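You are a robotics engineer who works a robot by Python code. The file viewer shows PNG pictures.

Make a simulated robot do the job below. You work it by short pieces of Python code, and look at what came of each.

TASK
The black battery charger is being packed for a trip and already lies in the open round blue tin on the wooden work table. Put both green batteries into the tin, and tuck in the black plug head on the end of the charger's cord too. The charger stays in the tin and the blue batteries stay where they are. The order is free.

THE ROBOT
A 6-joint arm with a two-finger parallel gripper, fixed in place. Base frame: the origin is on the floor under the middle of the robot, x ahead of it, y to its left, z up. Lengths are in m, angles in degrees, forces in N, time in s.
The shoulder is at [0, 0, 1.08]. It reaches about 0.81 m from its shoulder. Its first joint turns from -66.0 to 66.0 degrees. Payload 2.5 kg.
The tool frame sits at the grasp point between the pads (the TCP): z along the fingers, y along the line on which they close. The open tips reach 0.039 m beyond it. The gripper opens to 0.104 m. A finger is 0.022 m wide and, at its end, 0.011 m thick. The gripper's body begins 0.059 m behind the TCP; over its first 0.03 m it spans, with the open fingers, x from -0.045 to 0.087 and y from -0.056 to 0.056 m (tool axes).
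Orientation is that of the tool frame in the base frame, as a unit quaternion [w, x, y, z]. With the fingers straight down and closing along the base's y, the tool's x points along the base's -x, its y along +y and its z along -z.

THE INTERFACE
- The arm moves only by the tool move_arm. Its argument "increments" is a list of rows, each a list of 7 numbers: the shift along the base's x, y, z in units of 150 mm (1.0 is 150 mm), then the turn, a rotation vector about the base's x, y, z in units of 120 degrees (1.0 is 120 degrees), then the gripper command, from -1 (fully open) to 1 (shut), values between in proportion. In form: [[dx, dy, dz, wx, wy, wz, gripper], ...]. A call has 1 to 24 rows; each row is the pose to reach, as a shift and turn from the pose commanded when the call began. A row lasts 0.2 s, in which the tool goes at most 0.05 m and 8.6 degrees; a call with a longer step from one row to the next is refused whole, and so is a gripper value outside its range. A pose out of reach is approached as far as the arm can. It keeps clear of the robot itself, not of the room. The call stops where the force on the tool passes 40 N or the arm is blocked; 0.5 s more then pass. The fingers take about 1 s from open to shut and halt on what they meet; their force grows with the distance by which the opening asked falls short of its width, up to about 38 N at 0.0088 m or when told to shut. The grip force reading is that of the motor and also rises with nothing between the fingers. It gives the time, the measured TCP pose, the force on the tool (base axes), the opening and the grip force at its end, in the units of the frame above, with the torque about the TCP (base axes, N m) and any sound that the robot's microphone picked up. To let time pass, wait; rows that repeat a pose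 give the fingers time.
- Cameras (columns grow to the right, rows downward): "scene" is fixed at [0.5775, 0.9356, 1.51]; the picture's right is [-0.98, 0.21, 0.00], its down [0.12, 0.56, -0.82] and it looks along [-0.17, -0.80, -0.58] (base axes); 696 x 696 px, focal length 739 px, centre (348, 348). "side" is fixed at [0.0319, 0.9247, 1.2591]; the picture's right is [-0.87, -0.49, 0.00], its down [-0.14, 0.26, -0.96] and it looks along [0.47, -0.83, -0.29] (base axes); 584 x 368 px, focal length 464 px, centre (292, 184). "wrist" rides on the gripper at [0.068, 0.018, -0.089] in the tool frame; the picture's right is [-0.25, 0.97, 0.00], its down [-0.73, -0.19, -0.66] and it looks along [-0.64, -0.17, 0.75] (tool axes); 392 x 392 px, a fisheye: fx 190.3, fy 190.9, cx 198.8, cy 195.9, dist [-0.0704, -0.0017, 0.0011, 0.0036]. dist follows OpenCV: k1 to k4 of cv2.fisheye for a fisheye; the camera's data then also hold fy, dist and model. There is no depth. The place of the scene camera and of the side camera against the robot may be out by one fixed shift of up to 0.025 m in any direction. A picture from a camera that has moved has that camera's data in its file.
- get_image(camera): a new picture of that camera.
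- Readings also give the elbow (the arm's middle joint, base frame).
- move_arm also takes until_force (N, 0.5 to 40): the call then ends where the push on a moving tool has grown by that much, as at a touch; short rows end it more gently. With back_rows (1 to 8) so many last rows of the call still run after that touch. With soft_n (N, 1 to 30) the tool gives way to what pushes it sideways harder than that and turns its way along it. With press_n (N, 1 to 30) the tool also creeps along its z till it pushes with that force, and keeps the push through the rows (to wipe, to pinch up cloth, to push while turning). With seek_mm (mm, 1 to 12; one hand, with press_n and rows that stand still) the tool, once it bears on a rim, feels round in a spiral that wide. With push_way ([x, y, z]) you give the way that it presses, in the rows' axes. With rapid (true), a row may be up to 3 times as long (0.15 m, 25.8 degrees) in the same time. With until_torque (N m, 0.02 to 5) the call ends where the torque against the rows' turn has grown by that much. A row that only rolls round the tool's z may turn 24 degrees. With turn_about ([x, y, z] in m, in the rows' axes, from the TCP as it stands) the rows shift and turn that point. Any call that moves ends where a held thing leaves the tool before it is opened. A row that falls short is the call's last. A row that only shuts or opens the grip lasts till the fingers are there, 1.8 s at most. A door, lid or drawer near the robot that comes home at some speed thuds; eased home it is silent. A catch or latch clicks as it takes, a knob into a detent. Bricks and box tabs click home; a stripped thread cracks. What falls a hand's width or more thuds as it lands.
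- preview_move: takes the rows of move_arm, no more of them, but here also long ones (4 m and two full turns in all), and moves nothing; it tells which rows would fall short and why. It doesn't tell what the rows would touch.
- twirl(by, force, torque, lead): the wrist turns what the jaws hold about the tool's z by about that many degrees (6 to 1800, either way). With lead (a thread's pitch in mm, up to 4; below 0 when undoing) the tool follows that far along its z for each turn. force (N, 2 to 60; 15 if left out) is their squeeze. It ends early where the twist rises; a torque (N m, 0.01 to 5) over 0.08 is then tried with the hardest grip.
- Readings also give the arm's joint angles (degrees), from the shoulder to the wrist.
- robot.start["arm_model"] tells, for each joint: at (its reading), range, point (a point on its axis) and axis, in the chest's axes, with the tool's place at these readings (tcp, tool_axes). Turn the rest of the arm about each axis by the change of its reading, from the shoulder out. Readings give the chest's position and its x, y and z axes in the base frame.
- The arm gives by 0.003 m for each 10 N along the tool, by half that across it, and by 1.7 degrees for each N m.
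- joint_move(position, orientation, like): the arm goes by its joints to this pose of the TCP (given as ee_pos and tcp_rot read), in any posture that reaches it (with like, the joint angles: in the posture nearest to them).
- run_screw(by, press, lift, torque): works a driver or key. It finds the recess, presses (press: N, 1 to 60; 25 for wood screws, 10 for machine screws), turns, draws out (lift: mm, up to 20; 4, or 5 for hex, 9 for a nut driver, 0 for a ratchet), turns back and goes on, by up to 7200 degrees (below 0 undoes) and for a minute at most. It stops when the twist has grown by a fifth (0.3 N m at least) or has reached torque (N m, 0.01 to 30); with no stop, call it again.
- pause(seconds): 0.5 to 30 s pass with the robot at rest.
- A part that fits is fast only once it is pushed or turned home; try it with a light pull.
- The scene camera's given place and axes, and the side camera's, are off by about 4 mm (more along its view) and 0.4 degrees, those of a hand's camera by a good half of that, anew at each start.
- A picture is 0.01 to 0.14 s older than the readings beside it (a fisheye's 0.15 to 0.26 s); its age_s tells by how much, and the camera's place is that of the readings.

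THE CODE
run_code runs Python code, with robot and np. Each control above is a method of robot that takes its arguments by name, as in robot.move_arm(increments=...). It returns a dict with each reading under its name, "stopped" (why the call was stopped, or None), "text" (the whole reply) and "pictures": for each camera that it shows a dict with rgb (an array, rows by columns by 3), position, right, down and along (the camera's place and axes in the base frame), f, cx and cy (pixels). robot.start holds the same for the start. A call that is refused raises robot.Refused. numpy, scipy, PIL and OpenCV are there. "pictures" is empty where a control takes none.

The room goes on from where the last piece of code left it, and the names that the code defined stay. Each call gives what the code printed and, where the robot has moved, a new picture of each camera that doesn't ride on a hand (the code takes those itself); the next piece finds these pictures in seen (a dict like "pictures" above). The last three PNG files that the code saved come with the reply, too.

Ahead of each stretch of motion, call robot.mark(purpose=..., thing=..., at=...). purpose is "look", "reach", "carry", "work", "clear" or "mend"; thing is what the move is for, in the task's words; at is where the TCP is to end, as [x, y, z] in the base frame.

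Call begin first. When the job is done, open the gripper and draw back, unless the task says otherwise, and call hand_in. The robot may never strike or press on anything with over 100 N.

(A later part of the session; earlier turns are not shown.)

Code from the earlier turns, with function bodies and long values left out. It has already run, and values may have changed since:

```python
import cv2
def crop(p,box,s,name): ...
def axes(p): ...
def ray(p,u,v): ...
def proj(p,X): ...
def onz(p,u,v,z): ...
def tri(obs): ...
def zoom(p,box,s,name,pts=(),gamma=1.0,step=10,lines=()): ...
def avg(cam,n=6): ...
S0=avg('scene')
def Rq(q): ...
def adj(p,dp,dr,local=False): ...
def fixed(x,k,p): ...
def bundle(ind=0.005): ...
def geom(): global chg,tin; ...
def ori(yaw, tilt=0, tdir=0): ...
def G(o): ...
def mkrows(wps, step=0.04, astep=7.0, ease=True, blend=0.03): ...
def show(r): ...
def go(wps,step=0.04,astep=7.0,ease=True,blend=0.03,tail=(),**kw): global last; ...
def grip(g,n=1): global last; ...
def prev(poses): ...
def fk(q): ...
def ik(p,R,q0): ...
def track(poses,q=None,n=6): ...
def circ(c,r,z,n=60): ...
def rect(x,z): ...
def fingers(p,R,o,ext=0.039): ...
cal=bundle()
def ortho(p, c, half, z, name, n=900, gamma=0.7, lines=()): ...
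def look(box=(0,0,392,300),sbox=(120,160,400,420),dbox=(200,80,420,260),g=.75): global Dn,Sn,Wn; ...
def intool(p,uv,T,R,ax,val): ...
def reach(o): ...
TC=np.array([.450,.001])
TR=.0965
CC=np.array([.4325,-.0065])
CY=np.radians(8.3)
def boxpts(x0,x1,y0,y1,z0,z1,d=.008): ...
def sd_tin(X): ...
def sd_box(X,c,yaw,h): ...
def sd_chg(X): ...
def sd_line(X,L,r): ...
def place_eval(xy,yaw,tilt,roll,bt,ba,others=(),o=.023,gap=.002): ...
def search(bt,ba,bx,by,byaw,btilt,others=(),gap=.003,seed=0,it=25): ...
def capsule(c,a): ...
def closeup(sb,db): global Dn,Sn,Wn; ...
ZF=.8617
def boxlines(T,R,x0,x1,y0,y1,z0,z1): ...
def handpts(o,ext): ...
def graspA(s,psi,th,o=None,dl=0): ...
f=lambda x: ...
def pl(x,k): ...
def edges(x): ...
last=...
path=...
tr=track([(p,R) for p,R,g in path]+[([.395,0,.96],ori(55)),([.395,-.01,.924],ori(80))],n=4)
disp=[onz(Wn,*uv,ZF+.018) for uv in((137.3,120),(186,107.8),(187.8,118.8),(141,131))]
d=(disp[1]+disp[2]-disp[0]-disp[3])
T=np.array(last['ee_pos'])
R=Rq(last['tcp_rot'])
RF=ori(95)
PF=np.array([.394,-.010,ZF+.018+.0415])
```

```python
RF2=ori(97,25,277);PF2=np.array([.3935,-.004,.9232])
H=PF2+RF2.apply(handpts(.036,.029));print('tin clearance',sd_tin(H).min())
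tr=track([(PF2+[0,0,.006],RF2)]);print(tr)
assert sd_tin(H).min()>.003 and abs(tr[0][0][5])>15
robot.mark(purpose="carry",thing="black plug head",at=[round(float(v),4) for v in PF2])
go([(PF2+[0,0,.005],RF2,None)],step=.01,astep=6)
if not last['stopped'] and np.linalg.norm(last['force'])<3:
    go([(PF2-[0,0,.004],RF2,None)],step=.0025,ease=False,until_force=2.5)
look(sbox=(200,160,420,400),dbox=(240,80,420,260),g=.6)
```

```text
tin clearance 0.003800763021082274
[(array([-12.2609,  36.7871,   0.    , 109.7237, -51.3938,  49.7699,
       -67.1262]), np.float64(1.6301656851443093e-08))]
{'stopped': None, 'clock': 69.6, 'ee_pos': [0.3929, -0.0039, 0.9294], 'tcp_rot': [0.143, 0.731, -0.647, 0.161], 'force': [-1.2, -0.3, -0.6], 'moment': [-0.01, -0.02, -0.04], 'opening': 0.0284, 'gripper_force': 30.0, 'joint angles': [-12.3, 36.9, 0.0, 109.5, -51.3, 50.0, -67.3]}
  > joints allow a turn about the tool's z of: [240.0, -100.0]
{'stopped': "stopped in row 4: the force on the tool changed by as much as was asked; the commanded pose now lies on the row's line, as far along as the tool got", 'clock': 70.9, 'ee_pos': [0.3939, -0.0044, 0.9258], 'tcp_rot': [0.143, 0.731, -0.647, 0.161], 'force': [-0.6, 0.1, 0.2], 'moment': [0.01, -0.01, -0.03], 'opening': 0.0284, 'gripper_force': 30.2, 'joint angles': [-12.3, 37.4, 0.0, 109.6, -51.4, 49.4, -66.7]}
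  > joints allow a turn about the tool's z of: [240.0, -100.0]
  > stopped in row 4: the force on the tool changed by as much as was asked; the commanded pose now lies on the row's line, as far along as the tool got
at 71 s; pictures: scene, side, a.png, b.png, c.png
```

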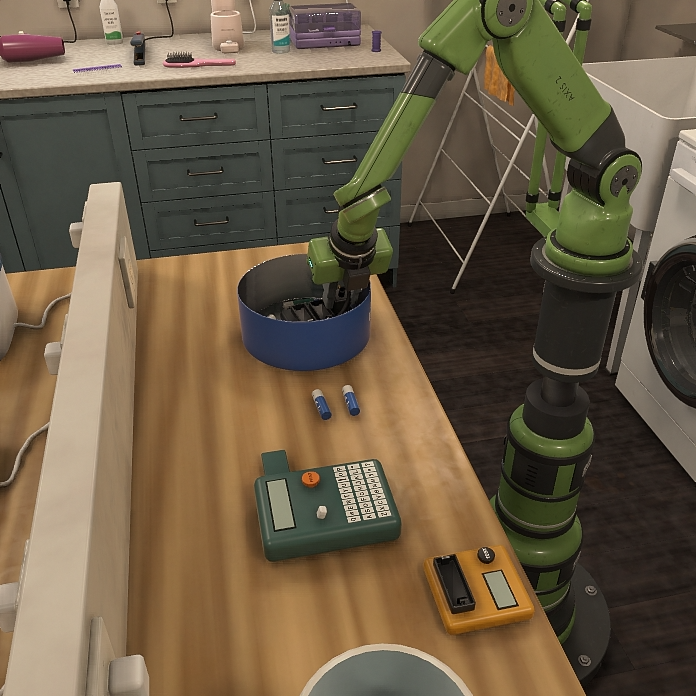

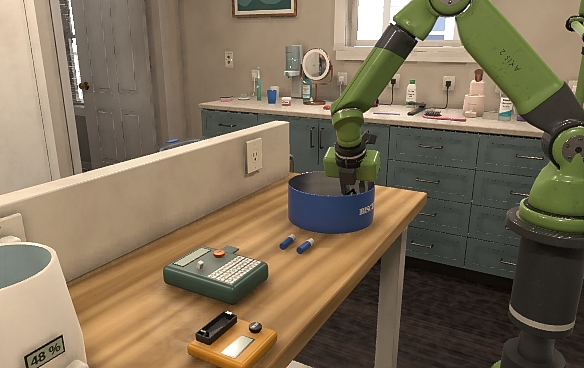

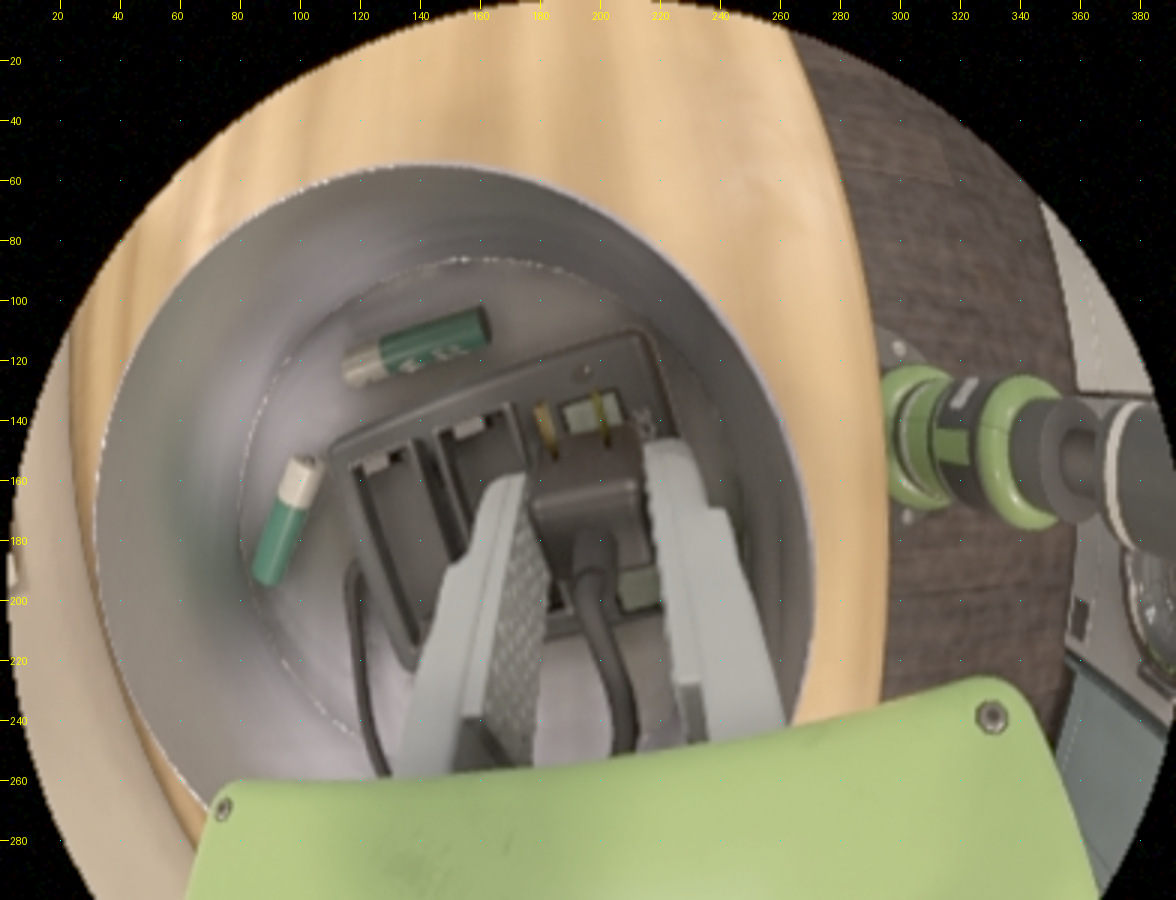

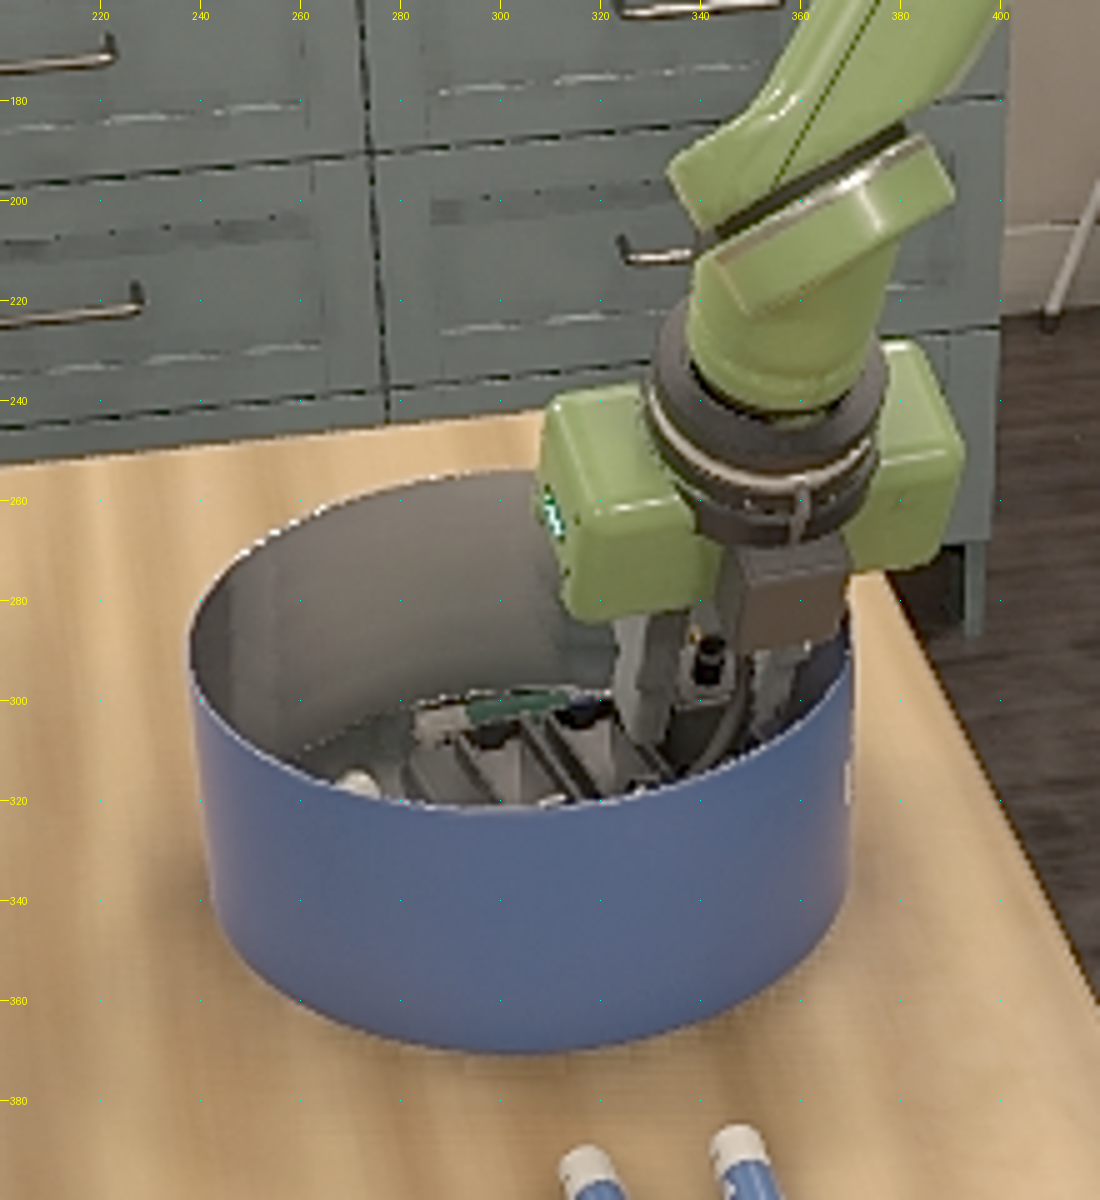

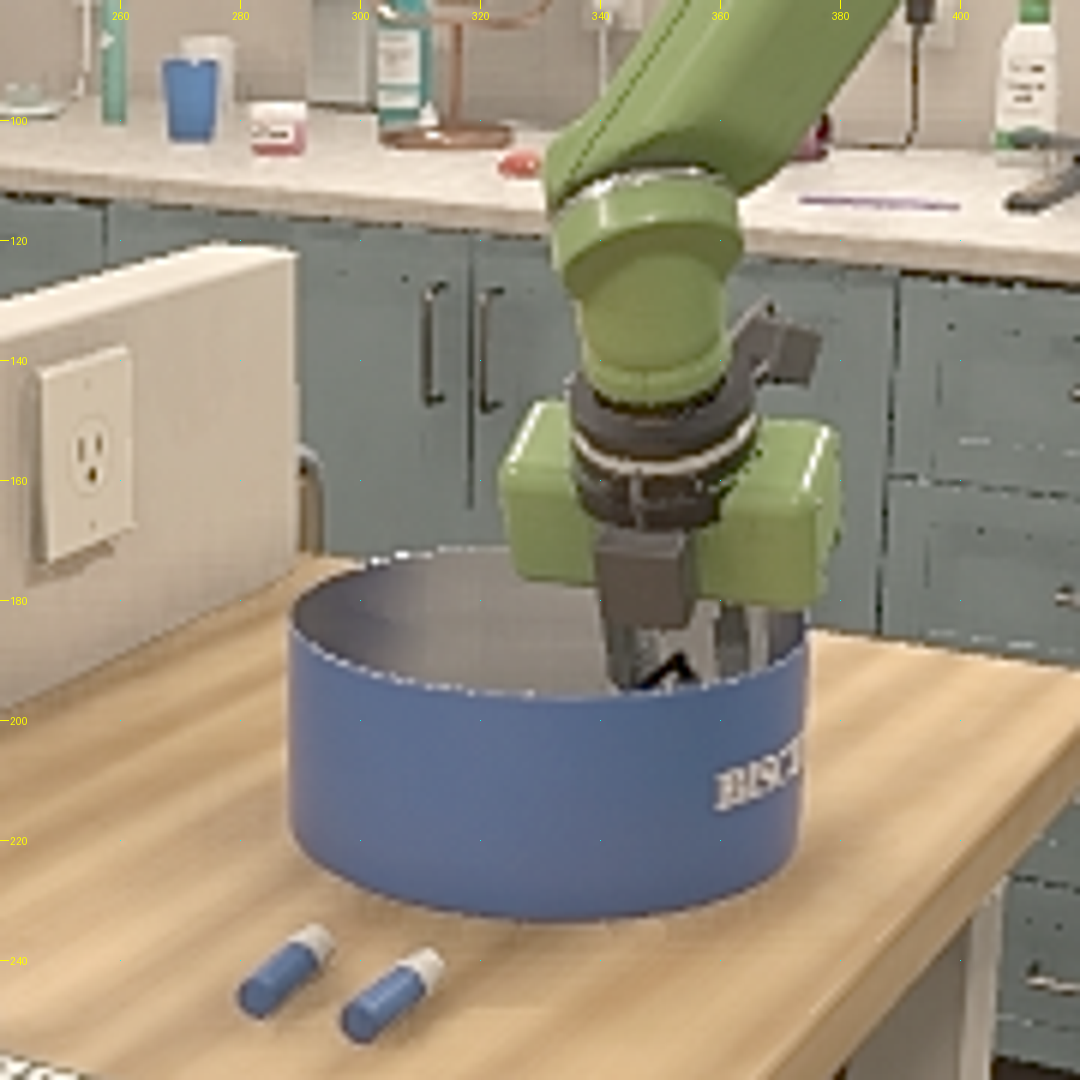

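```python
robot.mark(purpose="clear",thing="black plug head",at=[0.396,-0.006,1.0])
grip(G(.036))
Wr=fixed(cal,'W',avg('wrist',2))
go([([.3945,-.006,.96],RF2,None),([.396,-.006,1.0],RF2,None)],step=.016)
look(sbox=(200,160,420,400),dbox=(240,80,420,260),g=.6)
```

```text
{'stopped': None, 'clock': 71.6, 'ee_pos': [0.3938, -0.0045, 0.9257], 'tcp_rot': [0.144, 0.731, -0.648, 0.16], 'force': [-1.0, 0.5, -0.1], 'moment': [0.02, 0.03, -0.02], 'opening': 0.0361, 'gripper_force': 0.0, 'joint angles': [-12.3, 37.4, 0.0, 109.6, -51.4, 49.4, -66.7]}
  > mean force: [0.0, -0.07, 0.09]
  > joints allow a turn about the tool's z of: [240.0, -100.0]
{'stopped': None, 'clock': 73.2, 'ee_pos': [0.3942, -0.0061, 1.0004], 'tcp_rot': [0.144, 0.731, -0.648, 0.16], 'force': [0.2, -0.6, -0.1], 'moment': [-0.02, 0.02, -0.02], 'opening': 0.0361, 'gripper_force': 0.1, 'joint angles': [-11.9, 28.3, 0.0, 106.0, -48.4, 61.7, -80.5]}
  > joints allow a turn about the tool's z of: [250.0, -90.0]
at 73 s; pictures: scene, side, a.png, b.png, c.png
```

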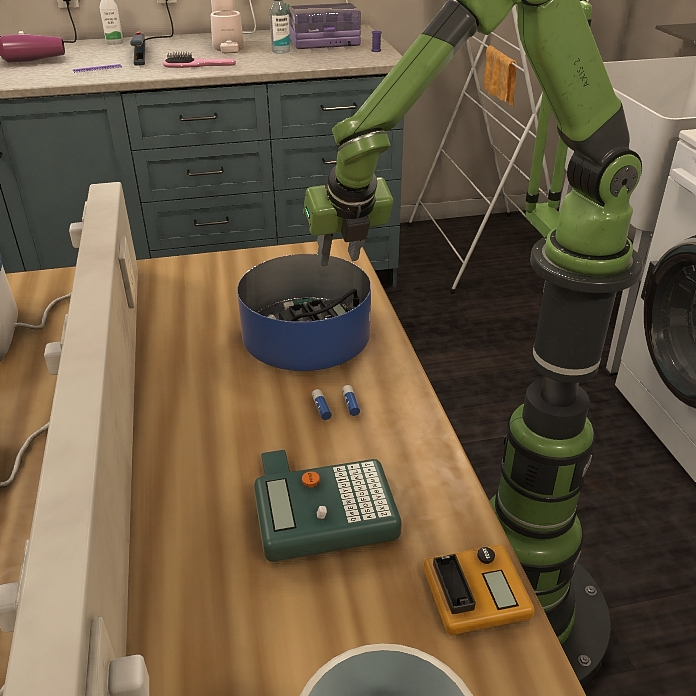

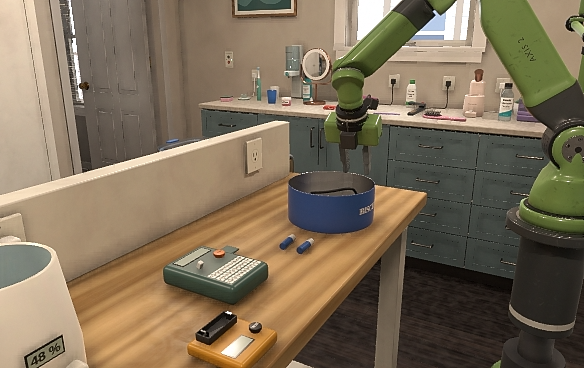

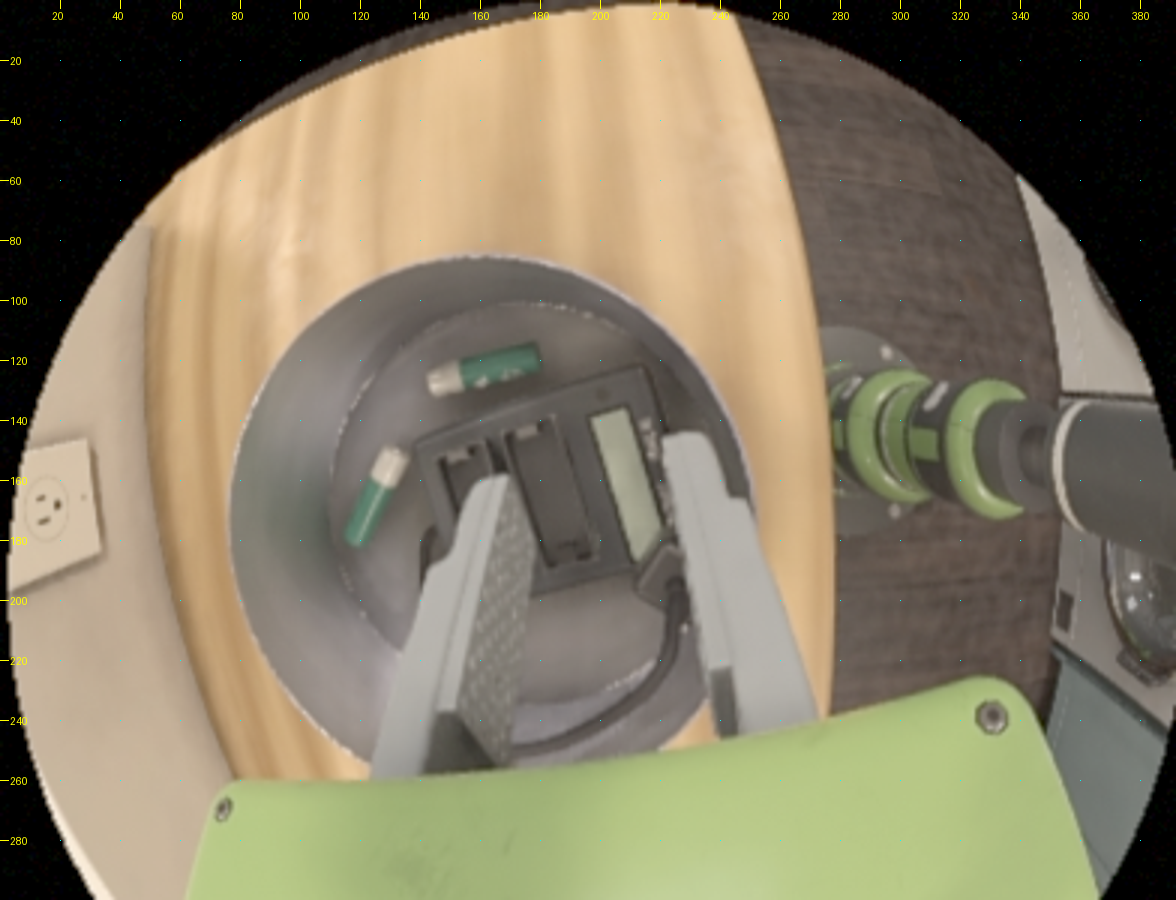

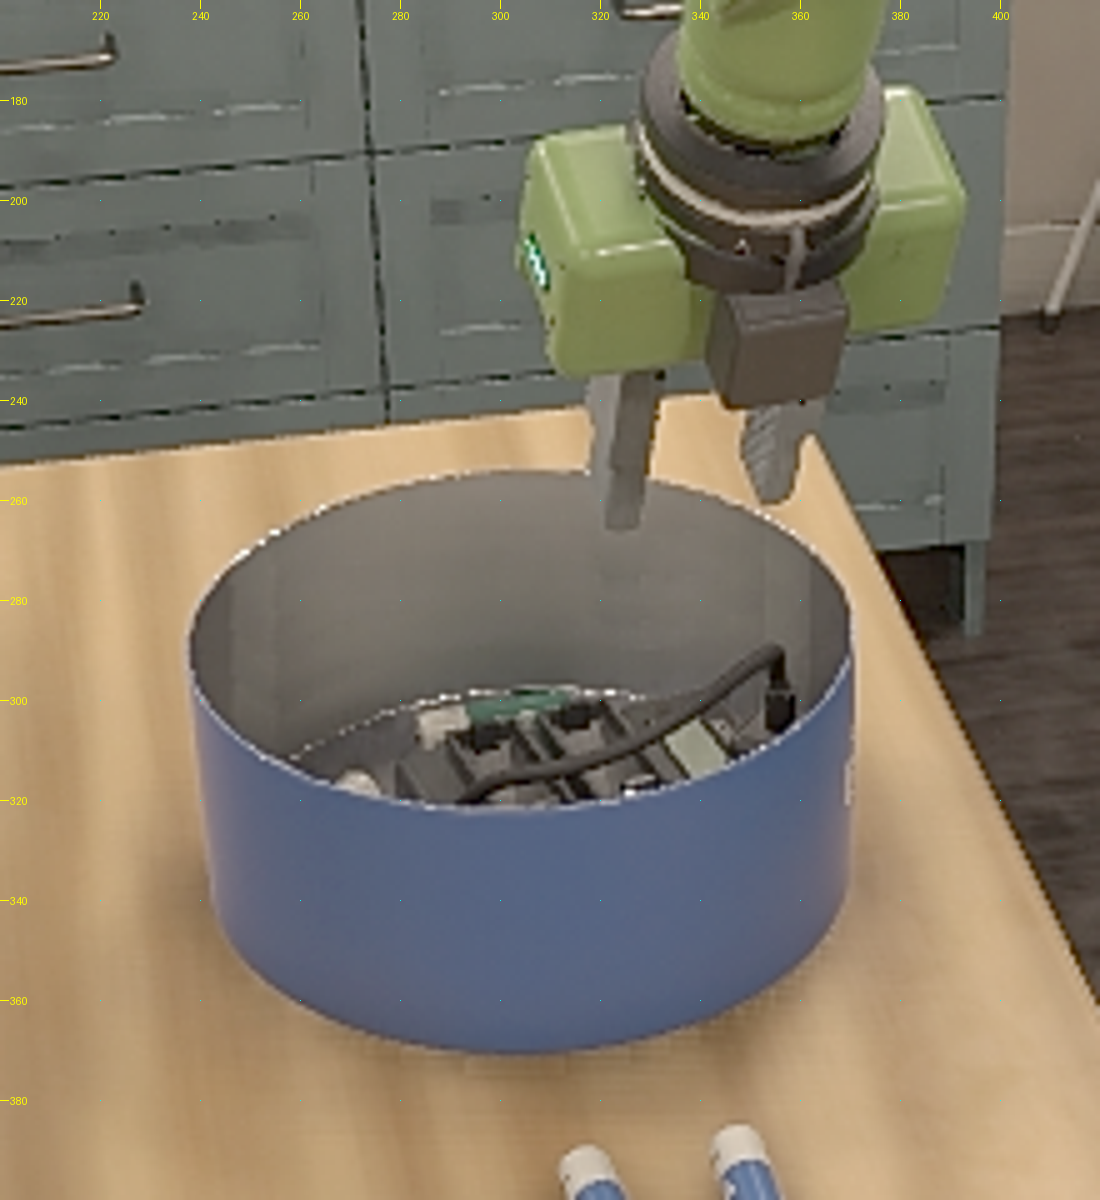

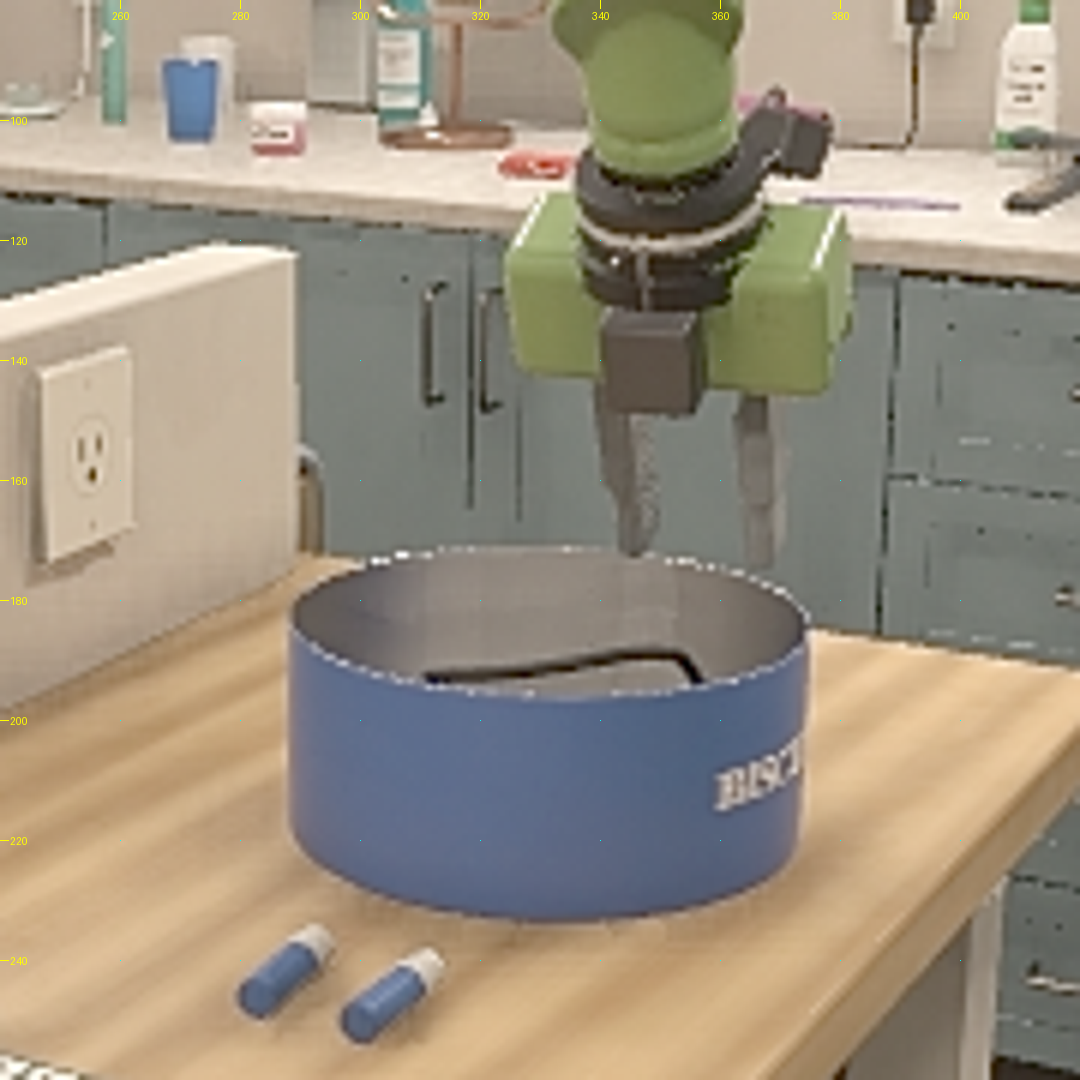

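```python
W13,S13,D13=Wn,Sn,Dn
robot.mark(purpose="clear",thing="round blue tin",at=[0.39,0.0,1.12])
go([([.39,0,1.12],RF2,-1.0)],step=.028)
Sa=avg('scene',4)
last=robot.pause(seconds=2);show(last)
look(box=(90,80,290,280),sbox=(225,235,385,385),dbox=(275,150,390,240),g=.55)
print('boss top',tri([(Sn,356,298),(W13,226,197)]))
print('cord top',tri([(Sn,353,290.5),(Dn,352.5,189.2)]))
d=np.abs(Sa['rgb'].astype(float)-Sn['rgb'])[250:375,235:375].mean(2);print('change in the tin over the wait',d.max(),(d>25).sum())
def shift(box):
    x0,y0,x1,y1=box;g=lambda p:cv2.cvtColor(p['rgb'],cv2.COLOR_RGB2GRAY)
    m=cv2.matchTemplate(g(Sn)[y0-8:y1+8,x0-8:x1+8],g(S0)[y0:y1,x0:x1],cv2.TM_CCOEFF_NORMED);_,v,_,l=cv2.minMaxLoc(m);return (l[0]-8,l[1]-8),round(v,3)
for n,b in dict(blue=(308,382,364,423),tin=(235,325,375,373),label=(250,447,404,565),tester=(420,543,537,638),humid=(310,644,460,686)).items(): print(n,shift(b))
```

```text
{'stopped': None, 'clock': 74.9, 'ee_pos': [0.391, 0.0006, 1.1195], 'tcp_rot': [0.141, 0.732, -0.647, 0.16], 'force': [0.4, 0.1, 0.3], 'moment': [0.02, 0.02, 0.02], 'opening': 0.104, 'gripper_force': 0.1, 'joint angles': [-12.9, 18.0, 0.0, 94.2, -50.8, 85.8, -100.0]}
  > joints allow a turn about the tool's z of: [270.0, -70.0]
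{'stopped': None, 'clock': 76.9, 'ee_pos': [0.391, 0.0003, 1.1192], 'tcp_rot': [0.141, 0.732, -0.648, 0.16], 'force': [0.0, -0.1, -0.3], 'moment': [0.01, -0.03, -0.01], 'opening': 0.104, 'gripper_force': 0.0, 'joint angles': [-12.9, 18.1, 0.0, 94.3, -50.9, 85.8, -99.9]}
  > mean force: [0.08, -0.03, -0.06]
boss top (array([0.3773, 0.023 , 0.9248]), [array([ 0.2, -0. ]), array([-0.2, -0. ])])
cord top (array([0.3851, 0.0363, 0.9468]), [array([ 0. , -0.1]), array([-0. ,  0.1])])
change in the tin over the wait 2.3333333333333335 0
blue ((0, 0), 0.992)
tin ((0, 0), 0.998)
label ((0, 0), 0.995)
tester ((0, 0), 0.985)
humid ((0, 0), 0.99)
at 77 s; pictures: scene, side, a.png, b.png, c.png
```

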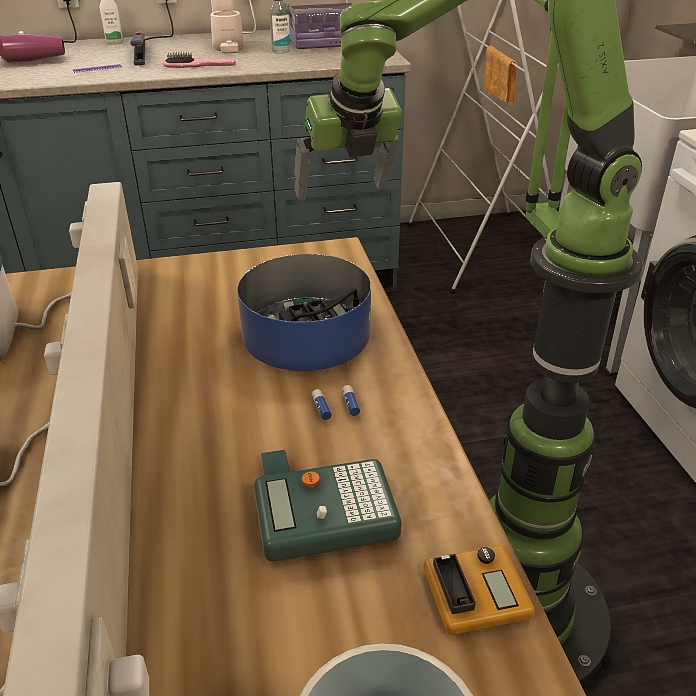

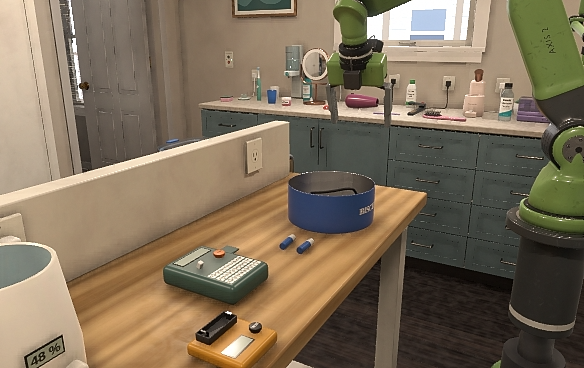

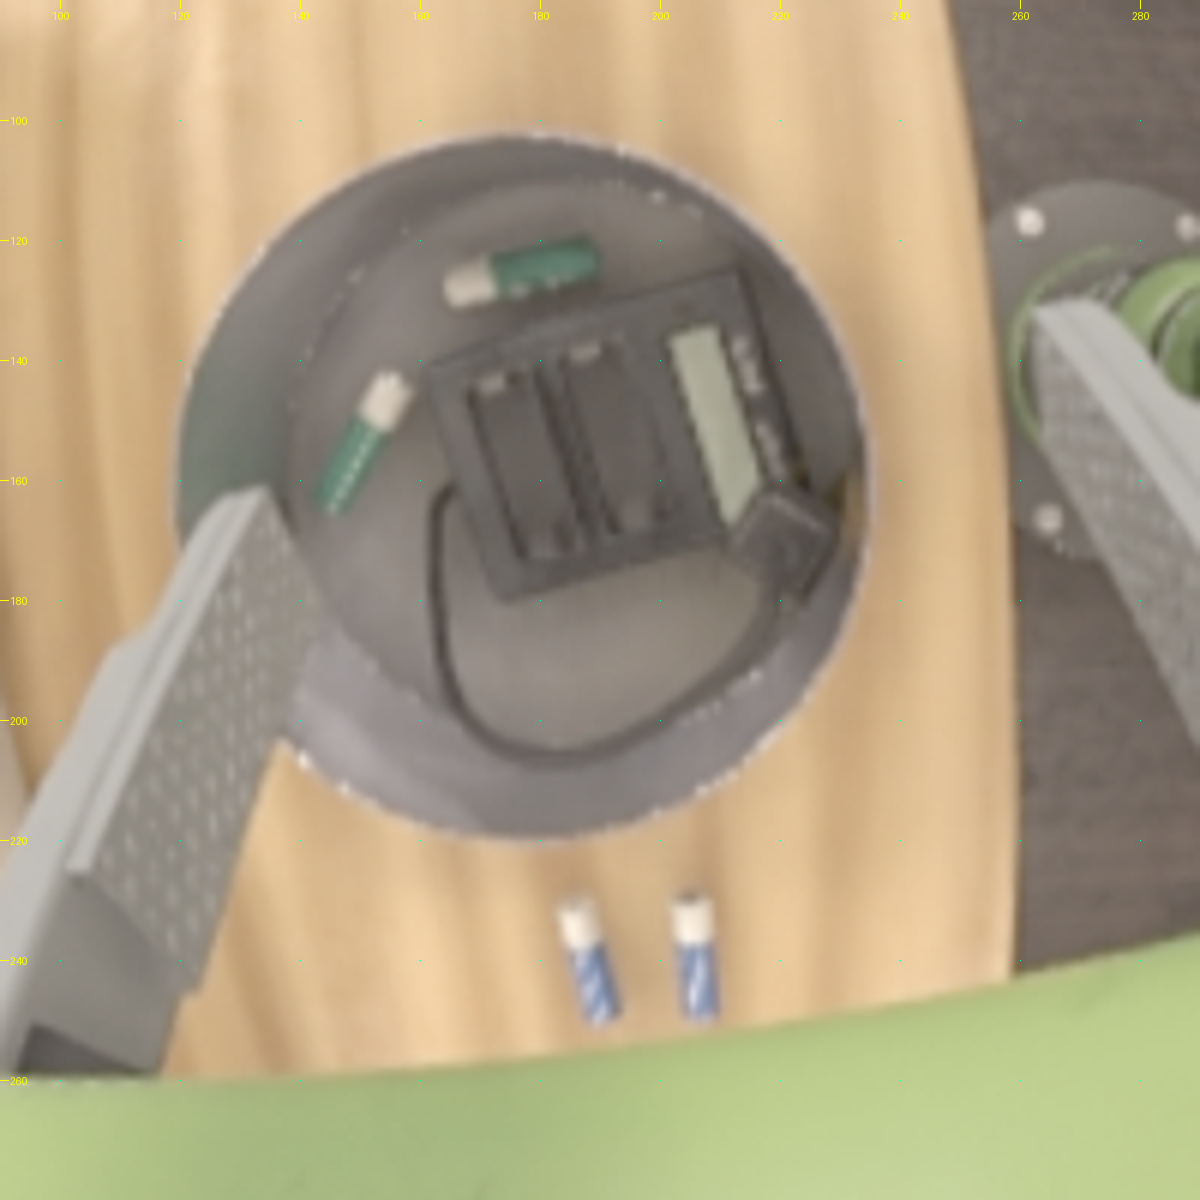

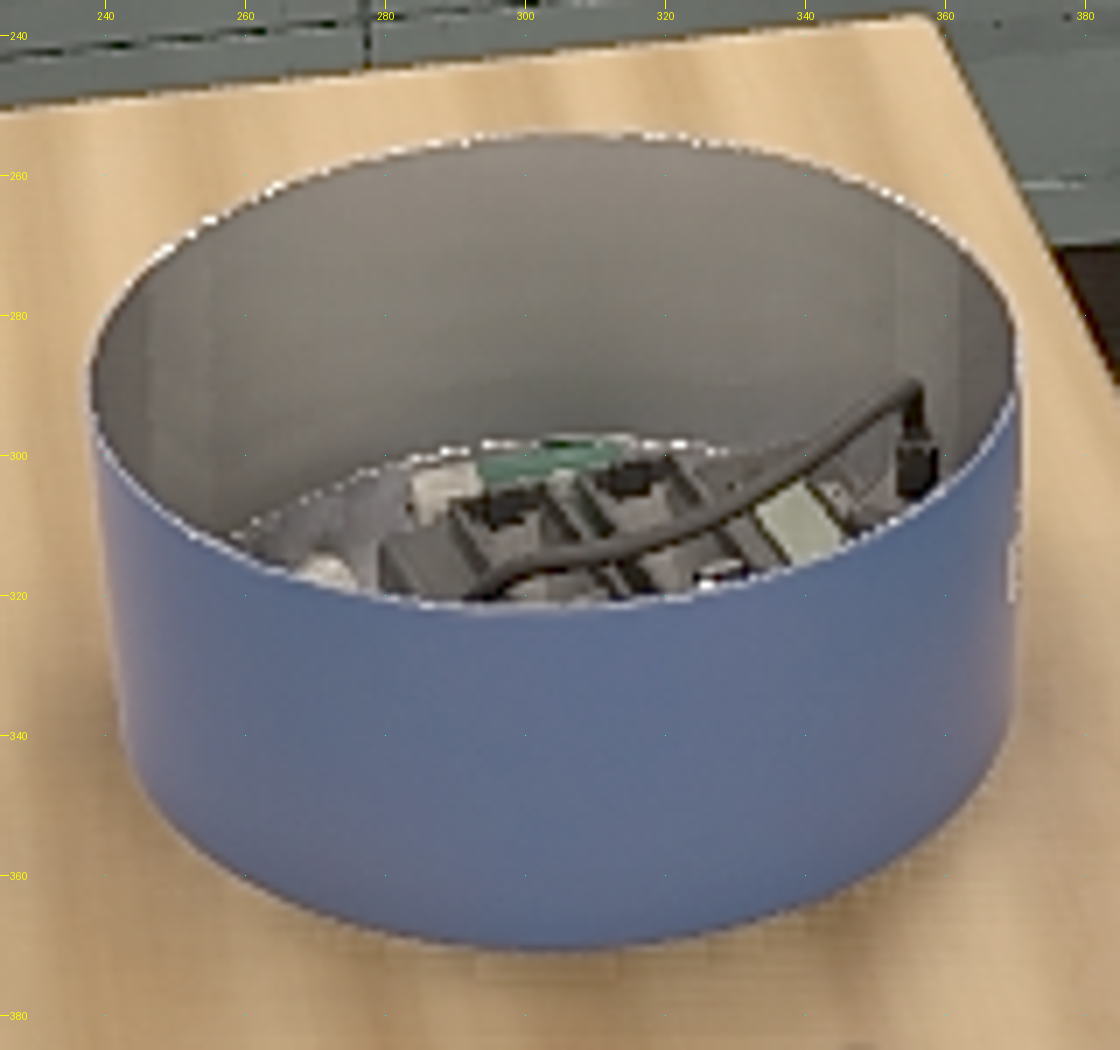

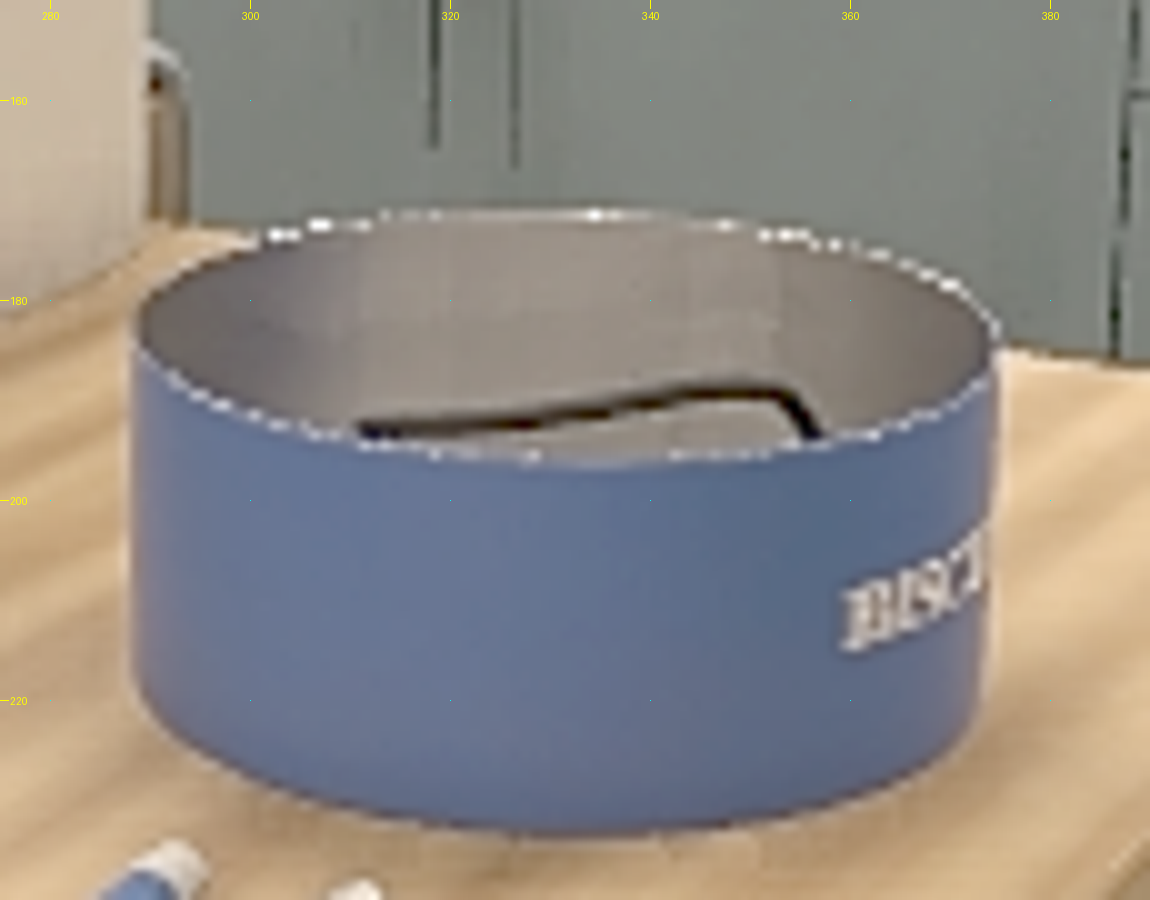

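Request:
hand_in()

```text
Handed in.
```

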